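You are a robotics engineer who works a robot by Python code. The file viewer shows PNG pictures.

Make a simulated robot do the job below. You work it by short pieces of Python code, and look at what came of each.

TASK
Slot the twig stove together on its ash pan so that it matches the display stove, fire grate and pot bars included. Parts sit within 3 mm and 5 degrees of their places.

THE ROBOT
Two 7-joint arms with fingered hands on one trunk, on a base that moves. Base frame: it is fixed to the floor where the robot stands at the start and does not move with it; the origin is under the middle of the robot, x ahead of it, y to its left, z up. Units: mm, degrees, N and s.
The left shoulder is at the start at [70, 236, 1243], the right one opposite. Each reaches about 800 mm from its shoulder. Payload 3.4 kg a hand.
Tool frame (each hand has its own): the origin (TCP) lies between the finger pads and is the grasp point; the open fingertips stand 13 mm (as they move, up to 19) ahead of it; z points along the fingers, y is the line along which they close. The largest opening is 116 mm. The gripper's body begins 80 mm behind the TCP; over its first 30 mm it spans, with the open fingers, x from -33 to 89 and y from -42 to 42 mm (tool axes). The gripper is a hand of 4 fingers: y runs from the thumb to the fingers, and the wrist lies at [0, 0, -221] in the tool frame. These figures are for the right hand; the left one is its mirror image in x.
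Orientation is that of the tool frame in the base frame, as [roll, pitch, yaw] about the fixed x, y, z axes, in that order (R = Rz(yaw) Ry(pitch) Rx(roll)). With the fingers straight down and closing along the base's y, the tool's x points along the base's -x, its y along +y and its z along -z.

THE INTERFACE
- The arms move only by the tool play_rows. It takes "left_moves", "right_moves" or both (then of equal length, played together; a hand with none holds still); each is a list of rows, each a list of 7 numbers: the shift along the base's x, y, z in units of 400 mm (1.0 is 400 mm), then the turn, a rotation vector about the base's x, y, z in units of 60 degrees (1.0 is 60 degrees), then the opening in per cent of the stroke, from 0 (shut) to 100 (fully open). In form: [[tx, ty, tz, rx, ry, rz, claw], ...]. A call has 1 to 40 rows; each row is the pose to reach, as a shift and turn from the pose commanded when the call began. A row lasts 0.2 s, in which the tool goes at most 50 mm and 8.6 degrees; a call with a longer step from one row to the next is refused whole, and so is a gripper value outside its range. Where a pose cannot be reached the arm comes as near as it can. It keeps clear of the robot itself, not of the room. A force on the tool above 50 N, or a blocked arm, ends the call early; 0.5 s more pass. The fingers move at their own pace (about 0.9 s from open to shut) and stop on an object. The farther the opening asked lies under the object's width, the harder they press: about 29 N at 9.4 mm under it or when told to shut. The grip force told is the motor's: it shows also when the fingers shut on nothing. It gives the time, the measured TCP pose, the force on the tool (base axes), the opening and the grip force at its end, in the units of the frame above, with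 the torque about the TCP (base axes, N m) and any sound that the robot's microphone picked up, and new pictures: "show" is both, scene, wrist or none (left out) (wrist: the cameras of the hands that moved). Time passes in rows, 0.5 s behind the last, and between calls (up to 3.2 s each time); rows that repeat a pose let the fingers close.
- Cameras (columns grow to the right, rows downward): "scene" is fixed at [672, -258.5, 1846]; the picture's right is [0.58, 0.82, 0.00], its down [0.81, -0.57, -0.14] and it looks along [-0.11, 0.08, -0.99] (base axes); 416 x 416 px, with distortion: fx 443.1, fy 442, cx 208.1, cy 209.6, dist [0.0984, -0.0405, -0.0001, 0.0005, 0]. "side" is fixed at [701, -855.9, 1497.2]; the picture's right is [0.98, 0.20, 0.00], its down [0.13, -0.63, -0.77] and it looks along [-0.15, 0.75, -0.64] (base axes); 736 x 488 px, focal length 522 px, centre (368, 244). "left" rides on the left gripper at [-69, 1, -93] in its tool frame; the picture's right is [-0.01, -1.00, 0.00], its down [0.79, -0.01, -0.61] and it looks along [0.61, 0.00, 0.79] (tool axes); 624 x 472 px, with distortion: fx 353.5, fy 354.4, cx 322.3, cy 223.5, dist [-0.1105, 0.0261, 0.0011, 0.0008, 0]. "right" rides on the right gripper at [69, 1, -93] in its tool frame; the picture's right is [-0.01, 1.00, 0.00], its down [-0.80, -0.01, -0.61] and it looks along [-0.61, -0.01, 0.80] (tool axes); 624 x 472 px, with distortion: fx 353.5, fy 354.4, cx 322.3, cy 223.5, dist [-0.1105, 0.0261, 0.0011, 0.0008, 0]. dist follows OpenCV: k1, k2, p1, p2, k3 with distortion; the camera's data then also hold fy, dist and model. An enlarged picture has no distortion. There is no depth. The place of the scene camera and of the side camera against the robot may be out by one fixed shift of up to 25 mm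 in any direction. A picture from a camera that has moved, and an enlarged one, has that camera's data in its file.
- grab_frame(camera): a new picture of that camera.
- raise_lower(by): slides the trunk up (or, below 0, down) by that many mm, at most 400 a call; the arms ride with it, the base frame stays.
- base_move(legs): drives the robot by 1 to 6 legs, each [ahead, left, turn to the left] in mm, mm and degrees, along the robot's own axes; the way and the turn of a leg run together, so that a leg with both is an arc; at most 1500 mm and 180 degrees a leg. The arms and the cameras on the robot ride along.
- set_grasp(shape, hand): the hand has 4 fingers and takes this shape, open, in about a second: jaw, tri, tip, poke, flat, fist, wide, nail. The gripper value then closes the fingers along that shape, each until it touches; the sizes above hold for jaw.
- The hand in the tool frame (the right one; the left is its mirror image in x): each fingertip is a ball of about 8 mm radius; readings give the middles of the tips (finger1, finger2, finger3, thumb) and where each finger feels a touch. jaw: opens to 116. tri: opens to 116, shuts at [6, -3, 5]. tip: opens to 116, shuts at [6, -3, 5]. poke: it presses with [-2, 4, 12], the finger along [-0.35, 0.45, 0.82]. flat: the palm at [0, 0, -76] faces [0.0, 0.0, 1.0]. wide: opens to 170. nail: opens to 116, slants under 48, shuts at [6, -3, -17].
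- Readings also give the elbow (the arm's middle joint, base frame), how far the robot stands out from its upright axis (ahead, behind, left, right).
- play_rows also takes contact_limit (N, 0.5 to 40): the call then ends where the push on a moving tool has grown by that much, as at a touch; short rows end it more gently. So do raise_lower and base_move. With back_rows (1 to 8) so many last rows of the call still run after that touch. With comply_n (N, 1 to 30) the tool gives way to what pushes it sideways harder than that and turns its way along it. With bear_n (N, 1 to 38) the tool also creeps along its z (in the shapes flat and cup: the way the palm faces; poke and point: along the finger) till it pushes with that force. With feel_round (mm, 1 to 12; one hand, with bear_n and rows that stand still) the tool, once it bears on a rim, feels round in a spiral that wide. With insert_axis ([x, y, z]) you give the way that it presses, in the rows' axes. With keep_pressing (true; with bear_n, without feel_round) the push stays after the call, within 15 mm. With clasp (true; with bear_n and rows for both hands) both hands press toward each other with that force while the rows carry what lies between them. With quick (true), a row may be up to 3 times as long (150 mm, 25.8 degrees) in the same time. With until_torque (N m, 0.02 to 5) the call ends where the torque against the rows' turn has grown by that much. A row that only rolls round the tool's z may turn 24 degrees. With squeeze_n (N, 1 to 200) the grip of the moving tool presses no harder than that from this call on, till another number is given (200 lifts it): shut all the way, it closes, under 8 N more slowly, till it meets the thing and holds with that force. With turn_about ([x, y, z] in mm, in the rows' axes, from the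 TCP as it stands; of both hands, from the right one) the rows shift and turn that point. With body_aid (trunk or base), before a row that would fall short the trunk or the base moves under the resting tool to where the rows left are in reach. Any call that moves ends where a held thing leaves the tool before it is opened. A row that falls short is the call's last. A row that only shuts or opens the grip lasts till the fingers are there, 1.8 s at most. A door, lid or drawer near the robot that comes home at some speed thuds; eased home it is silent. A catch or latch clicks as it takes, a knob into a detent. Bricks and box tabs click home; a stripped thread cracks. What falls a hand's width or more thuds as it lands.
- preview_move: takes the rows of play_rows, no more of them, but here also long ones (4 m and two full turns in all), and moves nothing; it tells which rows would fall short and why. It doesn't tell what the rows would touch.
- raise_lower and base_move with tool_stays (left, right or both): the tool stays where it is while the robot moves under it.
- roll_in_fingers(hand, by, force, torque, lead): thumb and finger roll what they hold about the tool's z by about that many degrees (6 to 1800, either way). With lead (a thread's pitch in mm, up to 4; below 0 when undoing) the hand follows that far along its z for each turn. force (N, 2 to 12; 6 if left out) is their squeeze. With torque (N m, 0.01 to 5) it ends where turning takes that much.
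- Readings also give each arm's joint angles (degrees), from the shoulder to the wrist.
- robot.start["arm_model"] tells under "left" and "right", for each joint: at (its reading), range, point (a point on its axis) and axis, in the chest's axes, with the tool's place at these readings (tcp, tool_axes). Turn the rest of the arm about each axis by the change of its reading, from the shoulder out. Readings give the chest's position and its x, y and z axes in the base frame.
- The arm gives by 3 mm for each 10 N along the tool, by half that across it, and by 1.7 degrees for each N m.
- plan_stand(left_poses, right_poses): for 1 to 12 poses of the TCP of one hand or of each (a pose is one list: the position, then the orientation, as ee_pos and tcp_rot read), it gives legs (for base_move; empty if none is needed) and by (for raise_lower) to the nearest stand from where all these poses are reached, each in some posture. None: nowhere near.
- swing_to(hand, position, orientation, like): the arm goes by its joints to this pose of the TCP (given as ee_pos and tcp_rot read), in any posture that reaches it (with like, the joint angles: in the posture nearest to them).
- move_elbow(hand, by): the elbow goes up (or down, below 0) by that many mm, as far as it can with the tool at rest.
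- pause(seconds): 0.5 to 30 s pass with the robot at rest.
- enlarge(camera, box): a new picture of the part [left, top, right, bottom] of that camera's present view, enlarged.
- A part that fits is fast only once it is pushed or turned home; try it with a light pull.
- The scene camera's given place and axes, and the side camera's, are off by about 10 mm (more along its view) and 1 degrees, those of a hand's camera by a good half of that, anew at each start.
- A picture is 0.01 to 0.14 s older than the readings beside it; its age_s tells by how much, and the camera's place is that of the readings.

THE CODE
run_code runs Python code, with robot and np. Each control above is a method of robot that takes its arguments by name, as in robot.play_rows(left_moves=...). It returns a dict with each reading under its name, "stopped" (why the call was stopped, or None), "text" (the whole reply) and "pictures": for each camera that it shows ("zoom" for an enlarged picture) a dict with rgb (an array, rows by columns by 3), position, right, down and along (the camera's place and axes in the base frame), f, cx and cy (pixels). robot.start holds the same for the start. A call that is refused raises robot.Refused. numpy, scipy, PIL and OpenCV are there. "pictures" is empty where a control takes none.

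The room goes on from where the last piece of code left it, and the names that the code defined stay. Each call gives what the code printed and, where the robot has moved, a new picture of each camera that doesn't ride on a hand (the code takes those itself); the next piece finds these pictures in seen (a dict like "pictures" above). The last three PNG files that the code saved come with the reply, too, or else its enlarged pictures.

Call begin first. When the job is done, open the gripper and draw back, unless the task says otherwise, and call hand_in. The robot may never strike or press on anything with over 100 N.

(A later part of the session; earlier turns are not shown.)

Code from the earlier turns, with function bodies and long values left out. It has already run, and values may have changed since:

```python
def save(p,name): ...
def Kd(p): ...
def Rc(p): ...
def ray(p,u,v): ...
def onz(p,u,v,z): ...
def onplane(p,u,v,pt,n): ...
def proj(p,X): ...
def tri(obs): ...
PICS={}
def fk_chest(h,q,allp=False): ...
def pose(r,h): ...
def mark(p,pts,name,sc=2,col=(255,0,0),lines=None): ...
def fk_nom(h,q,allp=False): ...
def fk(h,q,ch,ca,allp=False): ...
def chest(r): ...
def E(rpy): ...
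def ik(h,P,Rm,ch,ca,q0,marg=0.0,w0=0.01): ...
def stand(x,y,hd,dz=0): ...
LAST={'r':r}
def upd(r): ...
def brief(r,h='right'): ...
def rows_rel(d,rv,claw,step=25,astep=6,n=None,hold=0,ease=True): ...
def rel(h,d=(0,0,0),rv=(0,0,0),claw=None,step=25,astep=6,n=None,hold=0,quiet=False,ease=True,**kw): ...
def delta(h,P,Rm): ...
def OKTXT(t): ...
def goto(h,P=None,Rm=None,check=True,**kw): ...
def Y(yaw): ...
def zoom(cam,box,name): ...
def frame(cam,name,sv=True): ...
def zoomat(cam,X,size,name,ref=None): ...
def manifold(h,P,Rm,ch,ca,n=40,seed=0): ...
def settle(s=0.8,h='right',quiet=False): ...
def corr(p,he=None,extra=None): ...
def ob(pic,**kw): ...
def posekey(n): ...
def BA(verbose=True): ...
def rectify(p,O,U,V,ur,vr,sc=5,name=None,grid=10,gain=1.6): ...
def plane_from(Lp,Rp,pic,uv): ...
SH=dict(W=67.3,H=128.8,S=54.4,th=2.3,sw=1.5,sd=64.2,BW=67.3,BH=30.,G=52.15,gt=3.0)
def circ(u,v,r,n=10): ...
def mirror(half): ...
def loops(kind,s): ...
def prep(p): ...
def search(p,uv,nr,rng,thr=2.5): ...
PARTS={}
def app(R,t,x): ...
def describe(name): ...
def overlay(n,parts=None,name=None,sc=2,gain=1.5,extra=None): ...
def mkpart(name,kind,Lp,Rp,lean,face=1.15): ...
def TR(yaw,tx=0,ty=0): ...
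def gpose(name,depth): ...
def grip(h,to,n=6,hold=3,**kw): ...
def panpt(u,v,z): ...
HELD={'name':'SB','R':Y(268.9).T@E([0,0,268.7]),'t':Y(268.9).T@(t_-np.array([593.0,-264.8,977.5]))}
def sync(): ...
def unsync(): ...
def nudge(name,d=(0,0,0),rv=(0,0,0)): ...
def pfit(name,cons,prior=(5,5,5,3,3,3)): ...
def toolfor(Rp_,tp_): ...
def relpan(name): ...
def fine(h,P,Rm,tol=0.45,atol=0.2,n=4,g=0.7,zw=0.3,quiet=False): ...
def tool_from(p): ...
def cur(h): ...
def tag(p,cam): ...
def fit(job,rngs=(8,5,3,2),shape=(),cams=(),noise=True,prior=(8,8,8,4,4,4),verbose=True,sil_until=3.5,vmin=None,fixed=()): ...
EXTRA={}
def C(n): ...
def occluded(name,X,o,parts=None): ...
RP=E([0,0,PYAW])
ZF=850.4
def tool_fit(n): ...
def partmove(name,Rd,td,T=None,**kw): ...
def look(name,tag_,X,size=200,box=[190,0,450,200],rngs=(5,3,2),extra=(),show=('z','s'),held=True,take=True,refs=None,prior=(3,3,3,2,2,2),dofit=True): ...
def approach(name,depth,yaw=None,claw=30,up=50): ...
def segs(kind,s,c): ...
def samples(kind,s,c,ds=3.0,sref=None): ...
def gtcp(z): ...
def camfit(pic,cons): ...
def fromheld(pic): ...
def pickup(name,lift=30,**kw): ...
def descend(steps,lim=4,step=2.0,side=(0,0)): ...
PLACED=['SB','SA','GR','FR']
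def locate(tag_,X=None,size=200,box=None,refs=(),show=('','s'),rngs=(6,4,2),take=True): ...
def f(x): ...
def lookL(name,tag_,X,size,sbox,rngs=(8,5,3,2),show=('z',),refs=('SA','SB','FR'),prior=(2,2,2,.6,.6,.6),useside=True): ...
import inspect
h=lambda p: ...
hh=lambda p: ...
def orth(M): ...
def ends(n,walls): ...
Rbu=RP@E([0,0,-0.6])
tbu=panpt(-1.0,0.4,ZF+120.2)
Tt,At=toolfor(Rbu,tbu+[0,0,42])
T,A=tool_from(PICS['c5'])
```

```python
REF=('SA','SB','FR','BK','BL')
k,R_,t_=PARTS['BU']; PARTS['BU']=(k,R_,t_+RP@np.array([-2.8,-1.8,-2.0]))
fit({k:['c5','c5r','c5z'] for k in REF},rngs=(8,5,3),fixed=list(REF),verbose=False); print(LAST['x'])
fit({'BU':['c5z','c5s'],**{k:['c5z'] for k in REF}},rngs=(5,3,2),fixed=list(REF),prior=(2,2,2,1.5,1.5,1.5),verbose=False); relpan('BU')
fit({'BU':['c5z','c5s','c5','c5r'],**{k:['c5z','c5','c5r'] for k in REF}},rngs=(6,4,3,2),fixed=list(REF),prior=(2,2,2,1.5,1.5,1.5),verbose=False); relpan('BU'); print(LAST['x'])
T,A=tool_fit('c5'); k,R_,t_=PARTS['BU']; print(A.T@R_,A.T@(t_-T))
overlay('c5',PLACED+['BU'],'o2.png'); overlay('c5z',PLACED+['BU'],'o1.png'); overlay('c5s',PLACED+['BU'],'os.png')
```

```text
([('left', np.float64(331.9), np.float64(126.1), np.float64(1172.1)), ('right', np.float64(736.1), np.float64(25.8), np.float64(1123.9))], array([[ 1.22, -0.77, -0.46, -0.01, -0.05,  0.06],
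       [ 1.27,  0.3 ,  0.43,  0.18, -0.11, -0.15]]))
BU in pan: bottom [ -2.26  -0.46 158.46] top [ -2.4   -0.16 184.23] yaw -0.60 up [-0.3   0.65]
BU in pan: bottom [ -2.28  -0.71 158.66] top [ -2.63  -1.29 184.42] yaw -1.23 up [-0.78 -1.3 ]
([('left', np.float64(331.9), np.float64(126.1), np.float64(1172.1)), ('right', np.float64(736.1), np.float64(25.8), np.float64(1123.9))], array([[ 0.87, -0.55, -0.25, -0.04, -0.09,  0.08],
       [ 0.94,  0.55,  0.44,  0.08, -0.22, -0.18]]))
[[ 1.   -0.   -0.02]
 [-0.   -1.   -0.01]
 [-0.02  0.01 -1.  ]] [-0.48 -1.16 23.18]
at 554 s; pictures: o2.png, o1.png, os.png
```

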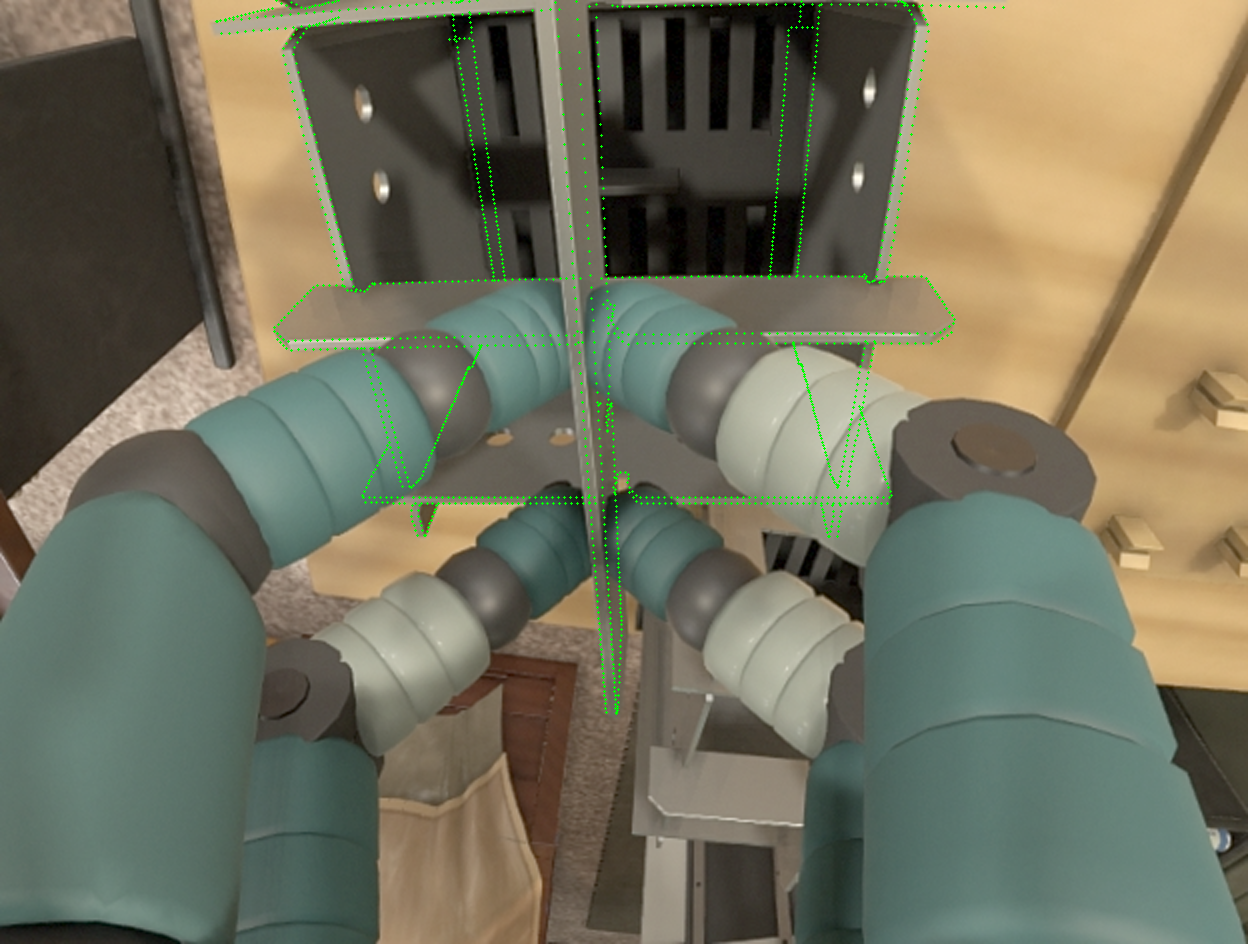

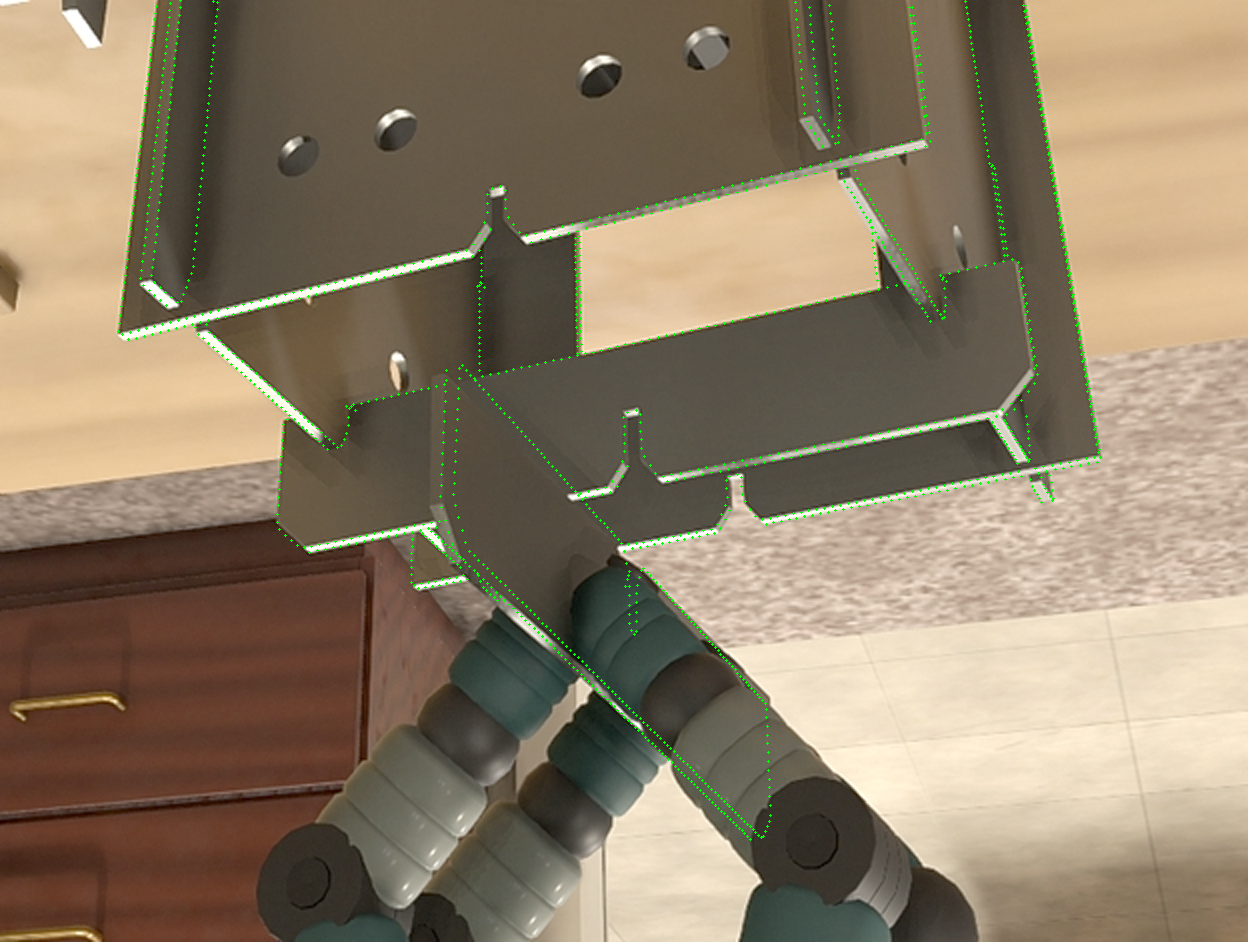

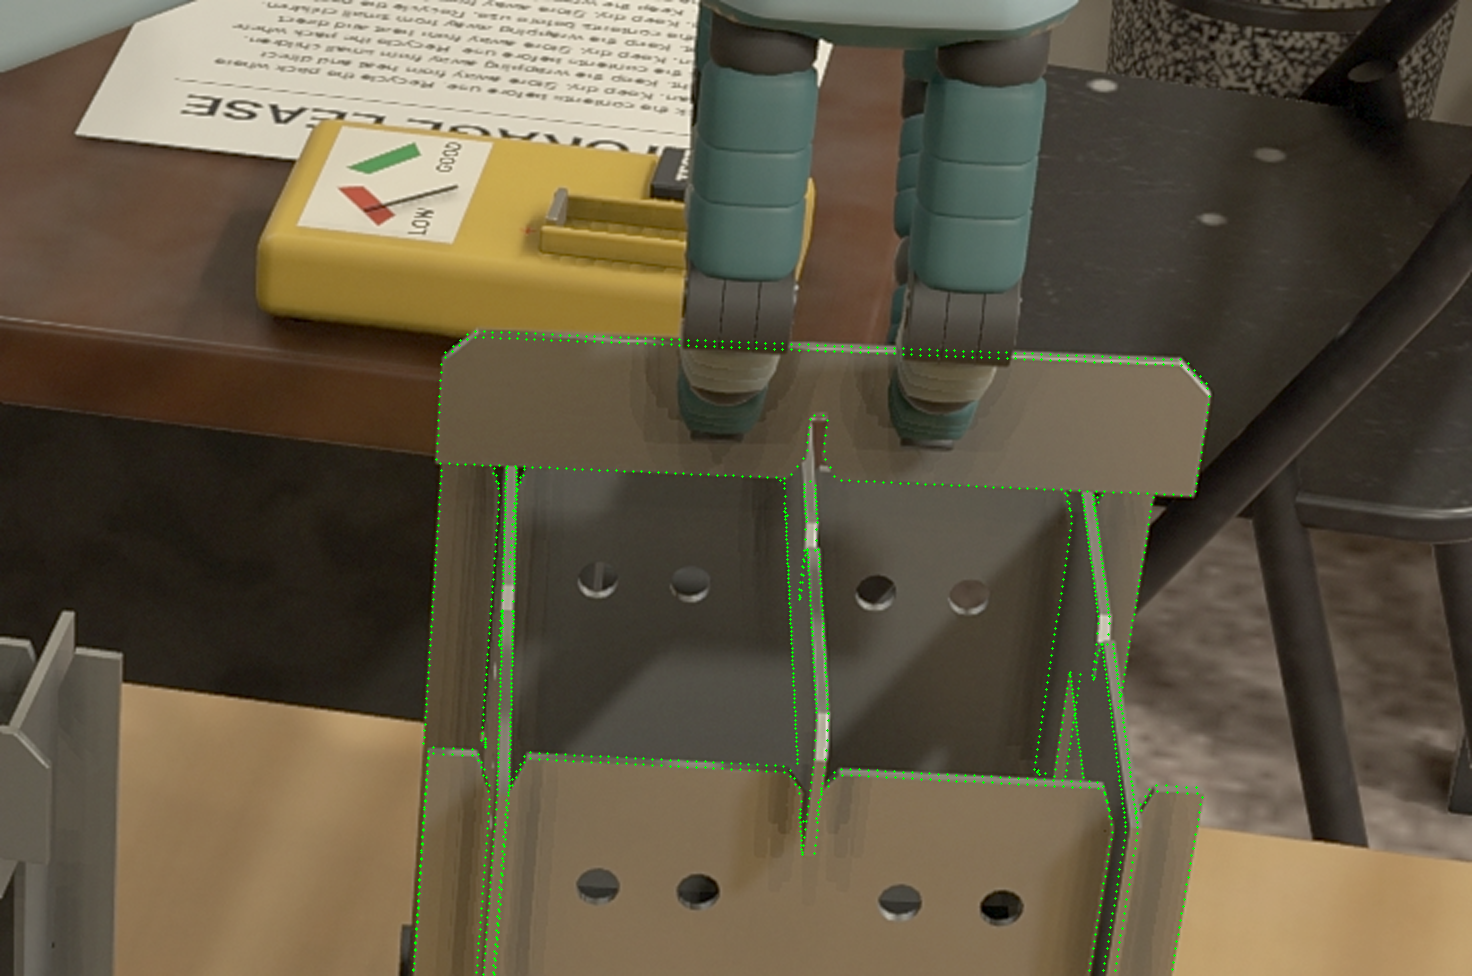

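```python
BW,BH=SH['BW'],SH['BH']
top=lambda y:[[-BW+6,y,BH],[BW-15,y,BH]]; bot=lambda y:[[-BW,y,0],[BW-15,y,0]]
cons=[('c5z',[-BW,0,0],hh((440,376))),('c5z',[-BW,0,BH-6],hh((437.5,505))),('c5z',[-BW+6,0,BH],hh((454,560))),('c5z',top(0),hh((540,634))),('c5z',top(0),hh((637,722))),
 ('c5s',[-BW,-1,0],hh((436,463))),('c5s',[BW,-1,0],hh((1194,495))),('c5s',[BW,-1,BH-6],hh((1209,396))),('c5s',[-BW,-1,BH-6],hh((443,357))),
 ('c5',top(1),hh((535,10))),('c5',top(1),hh((565,300))),('c5',top(1),hh((603,700))),('c5',top(-1),hh((555,10))),('c5',top(-1),hh((581,300))),('c5',bot(-1),hh((588,10))),('c5',bot(-1),hh((604,275)))]
pfit('BU',cons); relpan('BU')
fit({'BU':['c5z','c5s','c5','c5r'],**{k:['c5z','c5','c5r'] for k in REF}},rngs=(2.5,2),fixed=list(REF),prior=(1,1,1,1,1,1),verbose=False); relpan('BU'); print(LAST['x'])
T,A=tool_fit('c5'); k,R_,t_=PARTS['BU']; HELD['R']=A.T@R_; HELD['t']=A.T@(t_-T); print(HELD['R'].round(3).tolist(),HELD['t'])
ends('BU',('FR','BK'))
overlay('c5',PLACED+['BU'],'o2.png'); overlay('c5z',PLACED+['BU'],'o1.png'); overlay('c5s',PLACED+['BU'],'os.png')
```

```text
res [-0.1 -0.5  0.7 -0.1  2.   1.6 -0.3  1.  -0.3 -1.2 -0.9 -0.2 -0.1 -0.8
 -0.5  2.1  0.1 -0.2 -2.4 -0.1 -0.3  0.1 -0.7]
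BU bottom [ 665.24   25.55 1009.43] top [ 665.27   25.91 1035.2 ] yaw 5.66 lean(to +n) 0.79 roll(u up) -0.13
BU in pan: bottom [ -2.48  -1.01 159.03] top [ -2.42  -0.65 184.8 ] yaw 0.17 up [0.13 0.79]
BU in pan: bottom [ -2.53  -1.11 158.84] top [ -2.5   -0.89 184.61] yaw 0.12 up [0.06 0.49]
([('left', np.float64(331.9), np.float64(126.1), np.float64(1172.1)), ('right', np.float64(736.1), np.float64(25.8), np.float64(1123.9))], array([[-0.02, -0.27,  0.01, -0.02,  0.04,  0.08],
       [-0.23,  0.41,  0.63,  0.1 ,  0.03, -0.03]]))
[[1.0, -0.026, -0.005], [-0.027, -0.999, -0.046], [-0.003, 0.046, -0.999]] [-0.69  1.04 22.79]
bar bottom at wall [52.17 -1.  ] 158.8
bar bottom at wall [-57.22  -1.23] 158.9
FR notch [53.91 -0.47] 119.7
BK notch [-55.23   0.83] 120.2
at 554 s; pictures: o2.png, o1.png, os.png
```

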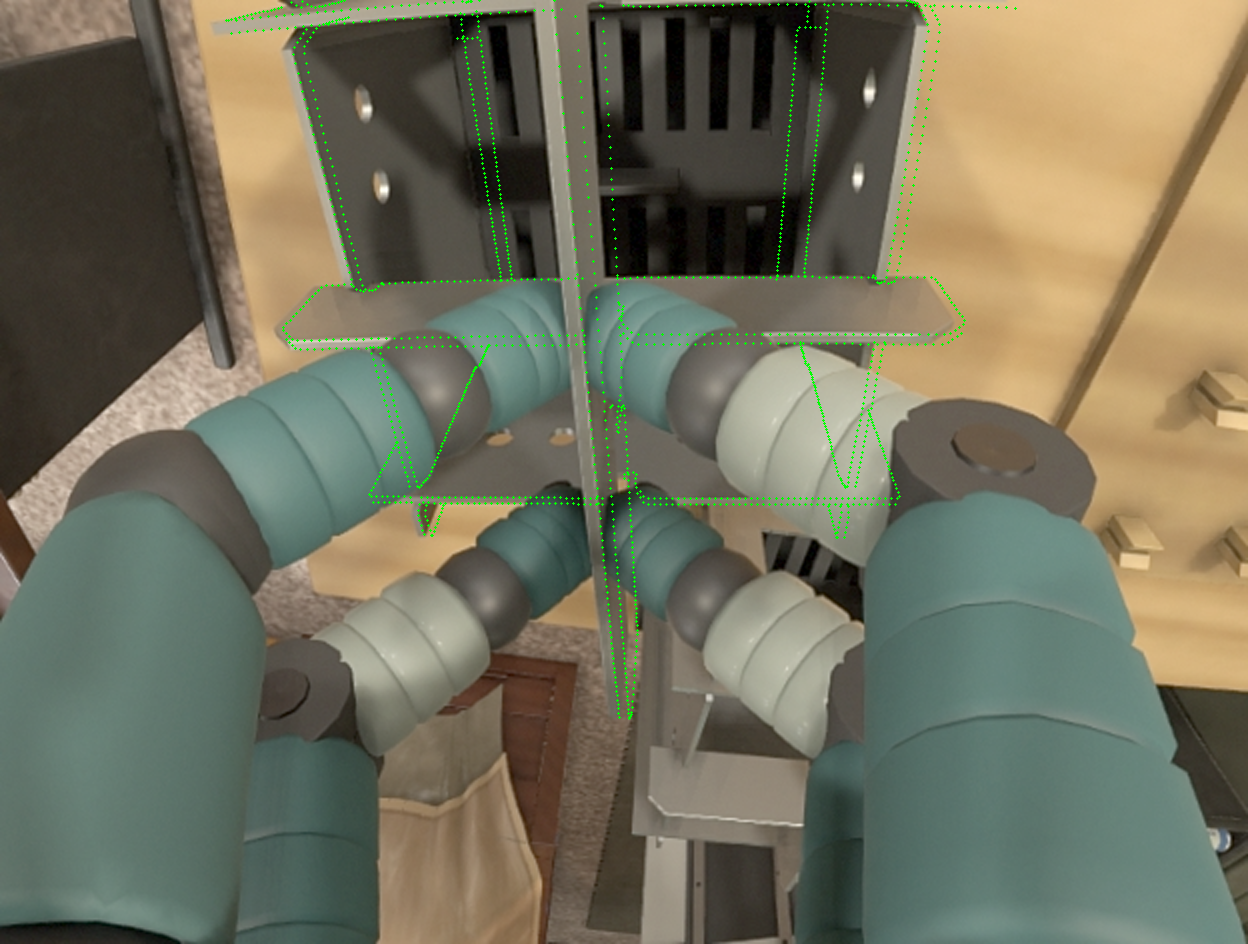

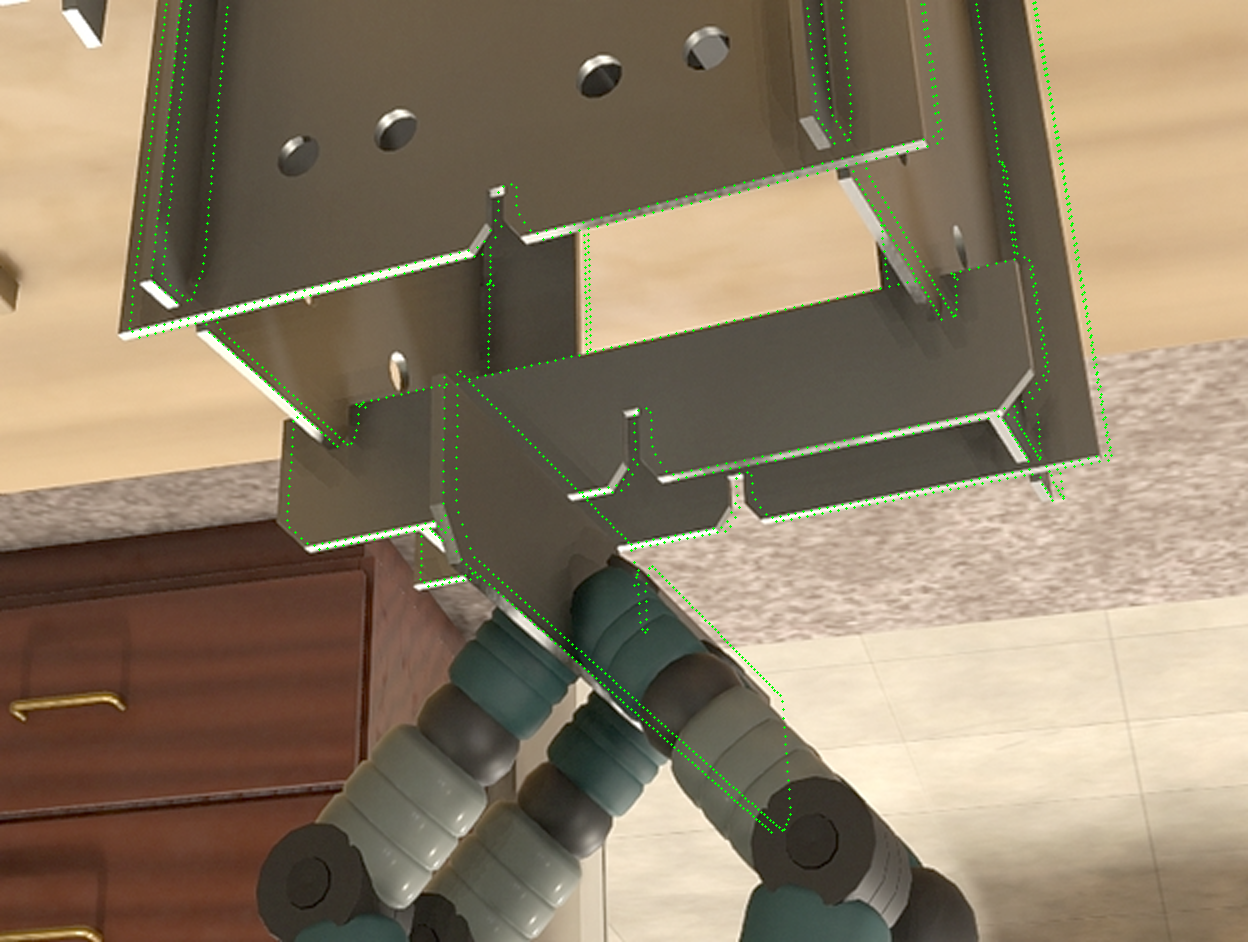

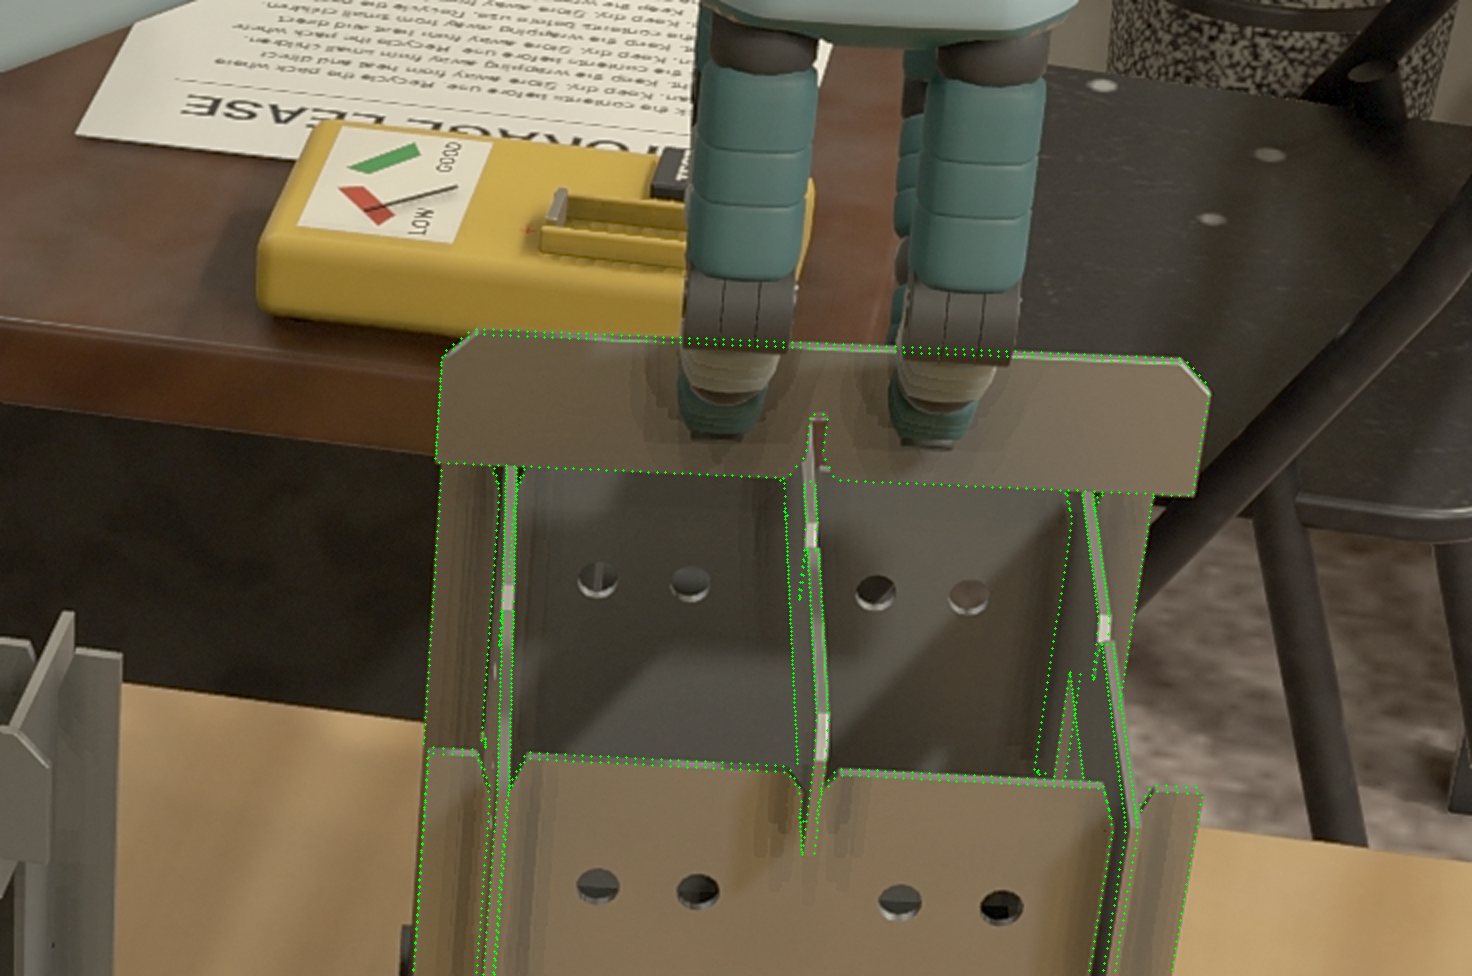

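```python
s_=inspect.getsource(fit).replace("def fit(","def fitw(").replace("    PR=np.array(","    if len(pk): x[n3:]=np.concatenate([EXTRA.get(k,np.zeros(6)) for k in pk])\n    PR=np.array(",1); exec(s_)
fit({k:['c5','c5r','c5z'] for k in REF},rngs=(8,5,3),fixed=list(REF),verbose=False)
pfit('BU',cons)
fitw({'BU':['c5z','c5s','c5','c5r'],**{k:['c5z','c5','c5r'] for k in REF}},rngs=(2.5,2),fixed=list(REF),prior=(1,1,1,1,1,1),verbose=False); relpan('BU')
T,A=tool_fit('c5'); k,R_,t_=PARTS['BU']; HELD['R']=A.T@R_; HELD['t']=A.T@(t_-T); print(HELD['R'].round(3).tolist(),HELD['t'])
Rbu=RP@E([0,0,-0.6]); tbu=panpt(-1.0,0.5,ZF+120.0)
r=partmove('BU',Rbu,tbu+[0,0,22],step=2.5,contact_limit=3,hold=3)
def lookB(tg,rng0=(8,5,3),rngs=(5,3,2)):
    frame('right',tg,False); zoom('right',[190,0,450,200],tg+'r'); zoomat('left',panpt(0,0,ZF+140),140,tg+'z'); zoom('side',[405,105,500,190],tg+'s')
    EXTRA.pop(posekey(tg),None)
    fit({k:[tg,tg+'r',tg+'z'] for k in REF},rngs=rng0,fixed=list(REF),verbose=False); print(LAST['x'][1])
    T,A=tool_fit(tg); PARTS['BU']=('barU',A@HELD['R'],T+A@HELD['t']); print('from hand:',end=' '); relpan('BU')
    fitw({'BU':[tg+'z',tg+'s',tg,tg+'r'],**{k:[tg+'z',tg,tg+'r'] for k in REF}},rngs=rngs,fixed=list(REF),prior=(1,1,1,1,1,1),verbose=False); relpan('BU'); ends('BU',('FR','BK'))
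    overlay(tg,PLACED+['BU'],'o2.png'); overlay(tg+'z',PLACED+['BU'],'o1.png'); overlay(tg+'s',PLACED+['BU'],'os.png')
lookB('c6',rngs=(3,2))
```

```text
res [-0.1 -0.5  0.6 -0.2  1.8  1.5 -0.4  0.7 -0.3 -1.2 -0.8 -0.1 -0.  -0.6
 -0.5  2.1  0.2 -0.1 -2.  -0.1 -0.1  0.  -0.6]
BU bottom [ 665.27   25.49 1009.44] top [ 665.28   25.83 1035.21] yaw 5.53 lean(to +n) 0.75 roll(u up) -0.09
BU in pan: bottom [ -2.57  -1.13 158.86] top [ -2.51  -0.76 184.63] yaw 0.17 up [0.13 0.83]
[[1.0, -0.027, -0.003], [-0.027, -0.998, -0.049], [-0.002, 0.05, -0.999]] [-0.72 -0.88 22.89]
move [  1.36   1.43 -16.89] [ 0.84 -0.06 -0.77]
right pos [667.4, 26.2, 1015.2] rot [-176.9, -0.3, 3.3] F [0.09, -0.13, -0.25] T [0.0, 0.0, 0.01] open 10.7 grip 29.3 q [67, 36, -65, 76, -110, 92, -28] stopped None
   > right_touch: [[17.8, -0.9, 0.5], [-19.0, 0.3, 0.9], [-17.3, -2.5, 0.7], [18.6, -3.3, 2.0]]
[[ 1.1  -0.73 -0.39 -0.02 -0.05  0.08]
 [ 0.58  1.06 -0.28  0.01  0.17 -0.14]]
from hand: BU in pan: bottom [ -1.65   1.47 142.45] top [ -1.85   1.3  168.22] yaw -0.88 up [-0.43 -0.37]
BU in pan: bottom [ -1.29   1.29 142.7 ] top [ -1.44   1.13 168.47] yaw -0.89 up [-0.32 -0.35]
bar bottom at wall [53.4   0.44] 143.0
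bar bottom at wall [-55.98   2.14] 142.4
FR notch [53.92 -0.46] 119.7
BK notch [-55.23   0.82] 120.1
at 557 s; pictures: scene, side, o2.png, o1.png, os.png
```

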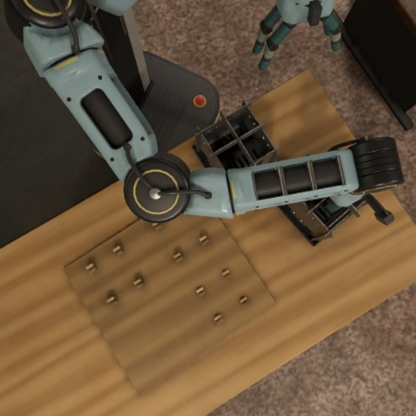

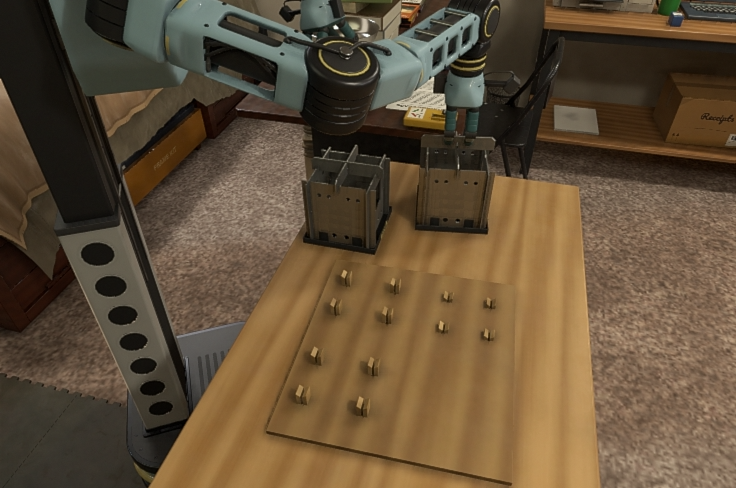

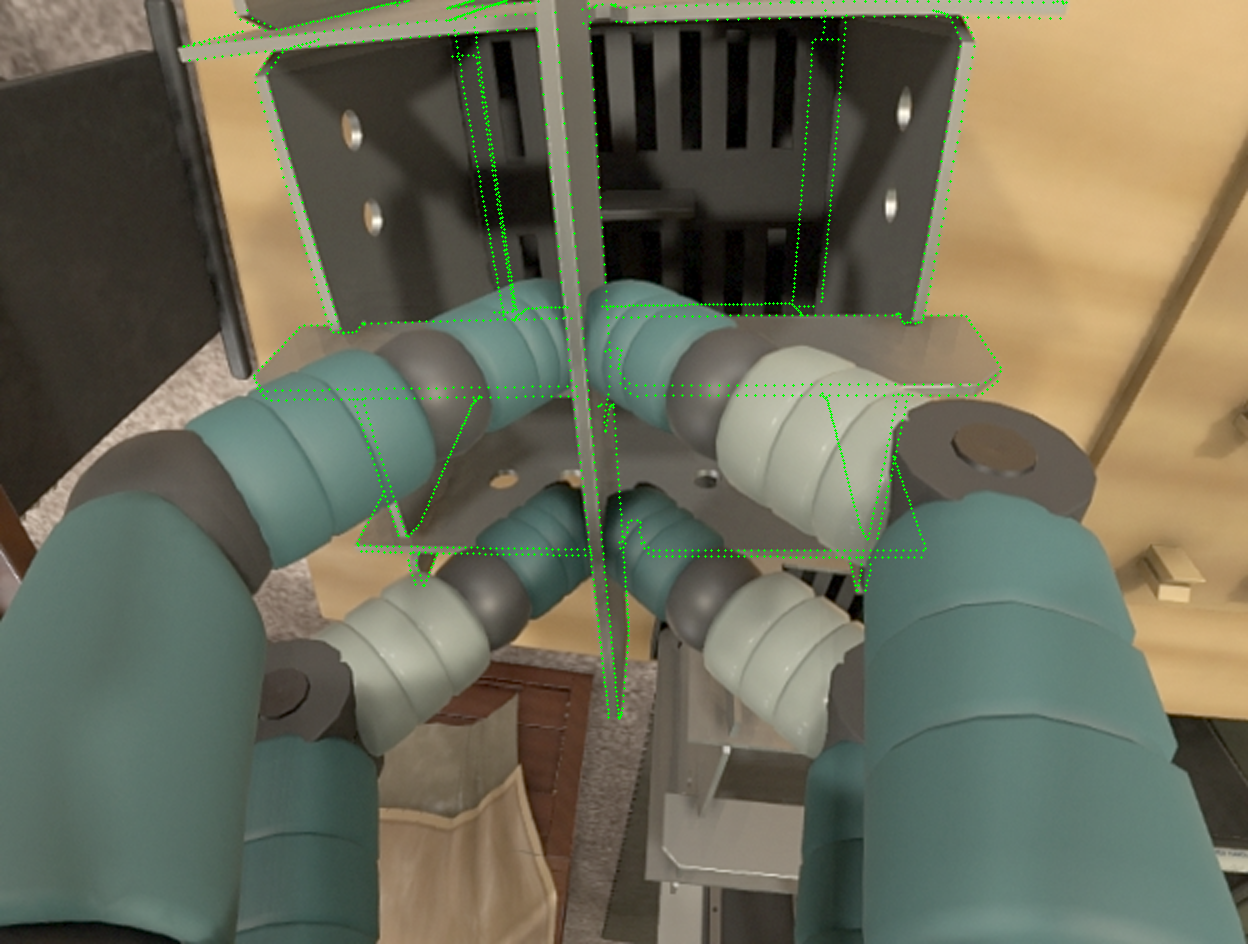

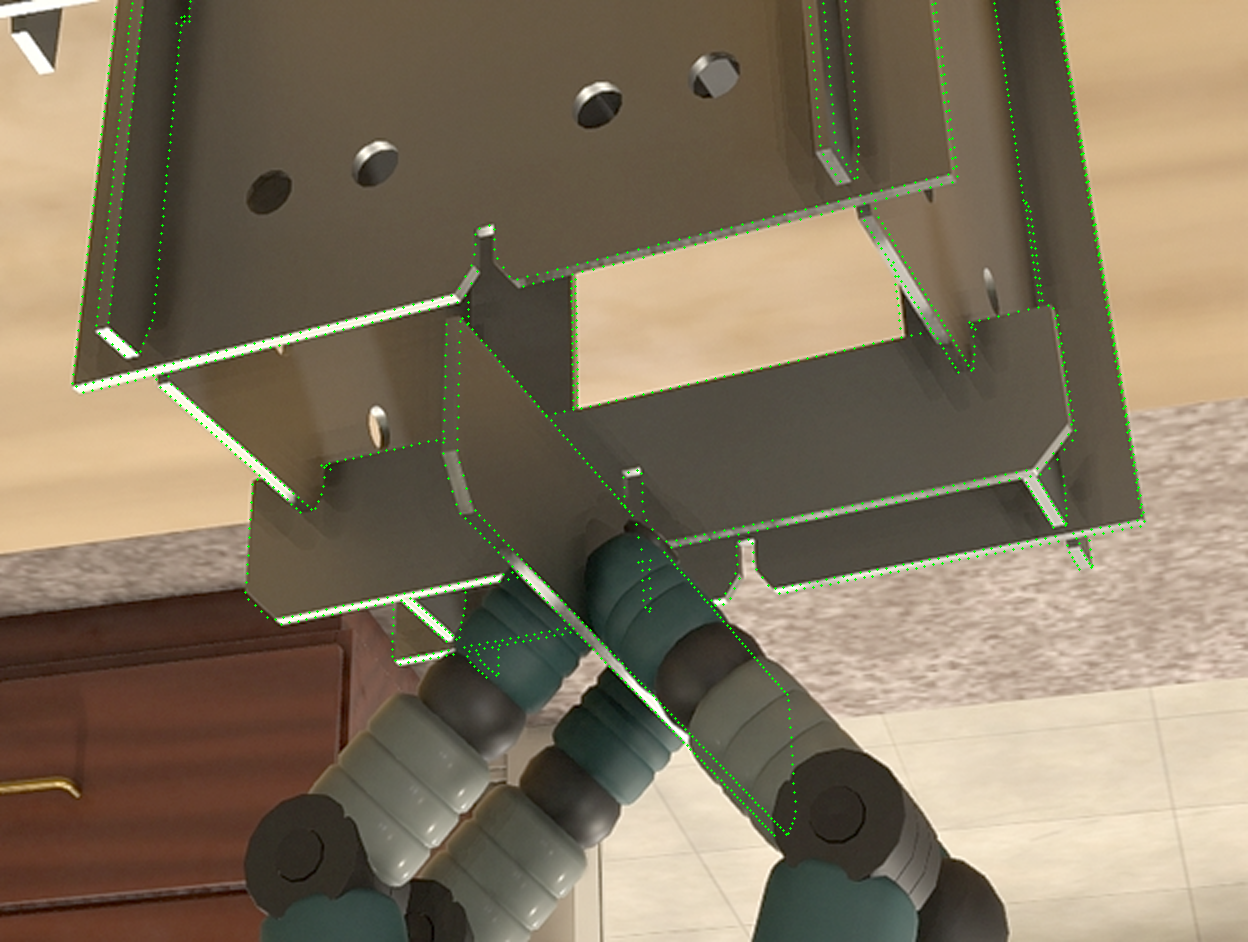

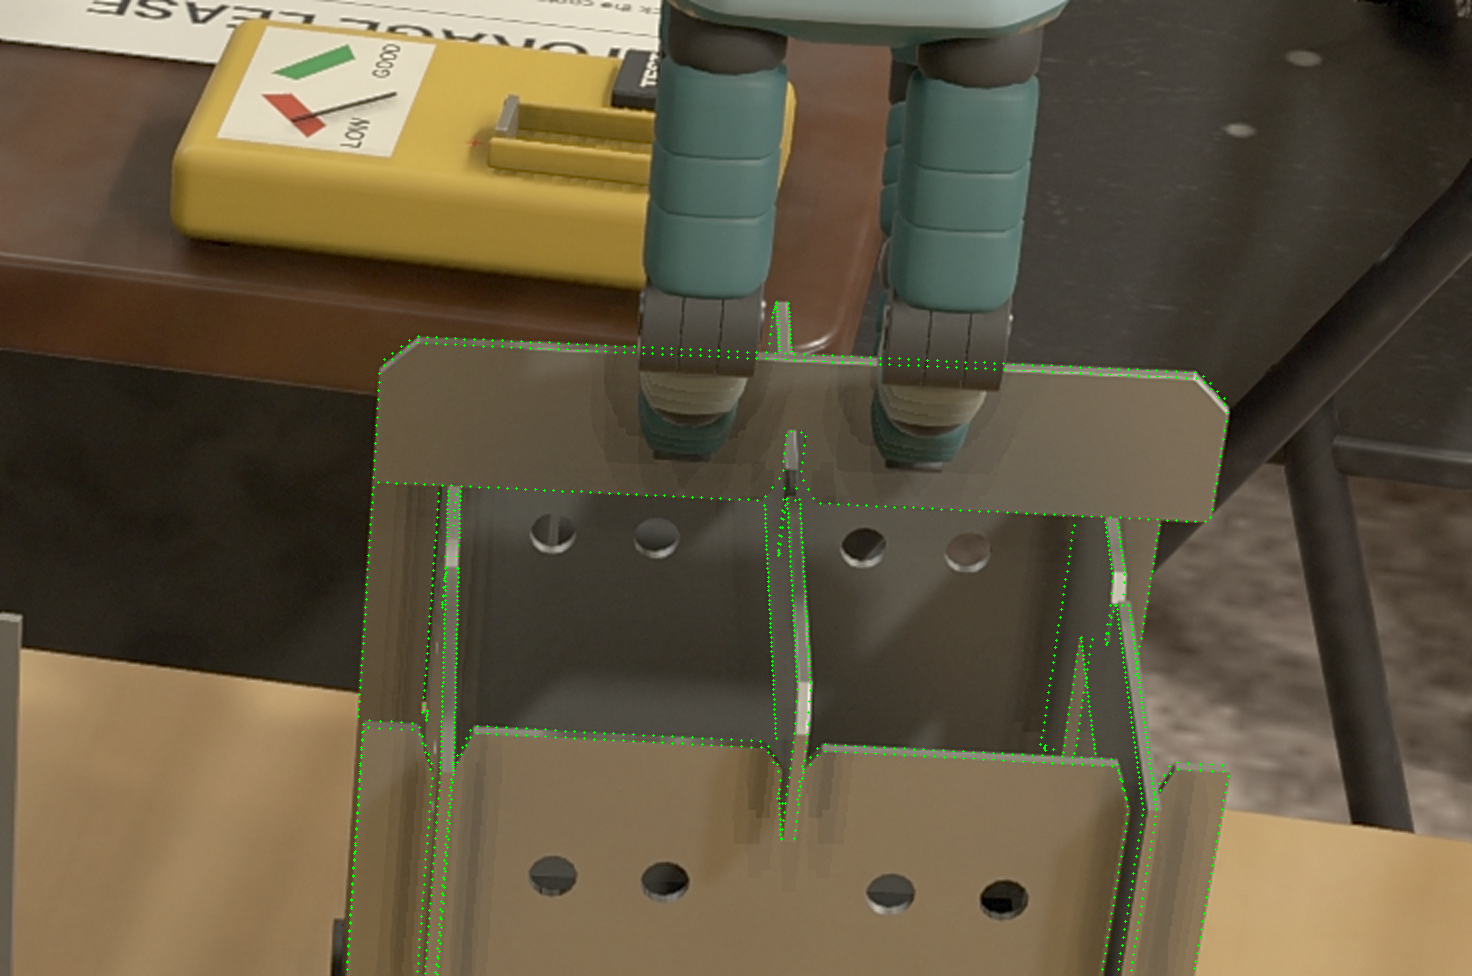

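```python
tbu=panpt(-1.0,0.4,ZF+120.0)
r=partmove('BU',Rbu,tbu+[0,0,11],step=1.3,contact_limit=3,hold=3)
lookB('c7',rngs=(3,2))
```

```text
move [  0.5   -0.7  -11.69] [-0.38  0.29  0.29]
right pos [668.0, 25.5, 1002.5] rot [-176.9, 0.4, 3.7] F [-0.11, 0.24, -0.73] T [0.02, 0.0, 0.0] open 10.7 grip 28.8 q [66, 35, -65, 74, -110, 90, -30] stopped None
   > right_touch: [[18.2, -0.6, 0.6], [-18.7, 0.0, 1.7], [-18.1, -1.9, 1.1], [18.6, -3.8, 0.6]]
[[ 1.04 -0.69 -0.43 -0.03 -0.06  0.06]
 [ 0.15  1.44 -0.41  0.08 -0.03  0.09]]
from hand: BU in pan: bottom [ -1.05   0.41 131.08] top [ -0.98   0.33 156.85] yaw -0.17 up [ 0.15 -0.18]
BU in pan: bottom [ -0.89   0.88 130.5 ] top [ -0.83   0.77 156.27] yaw -0.46 up [ 0.14 -0.25]
bar bottom at wall [53.8   0.44] 130.4
bar bottom at wall [-55.59   1.32] 130.6
FR notch [53.93 -0.45] 119.7
BK notch [-55.23   0.81] 120.1
at 560 s; pictures: scene, side, o2.png, o1.png, os.png
```

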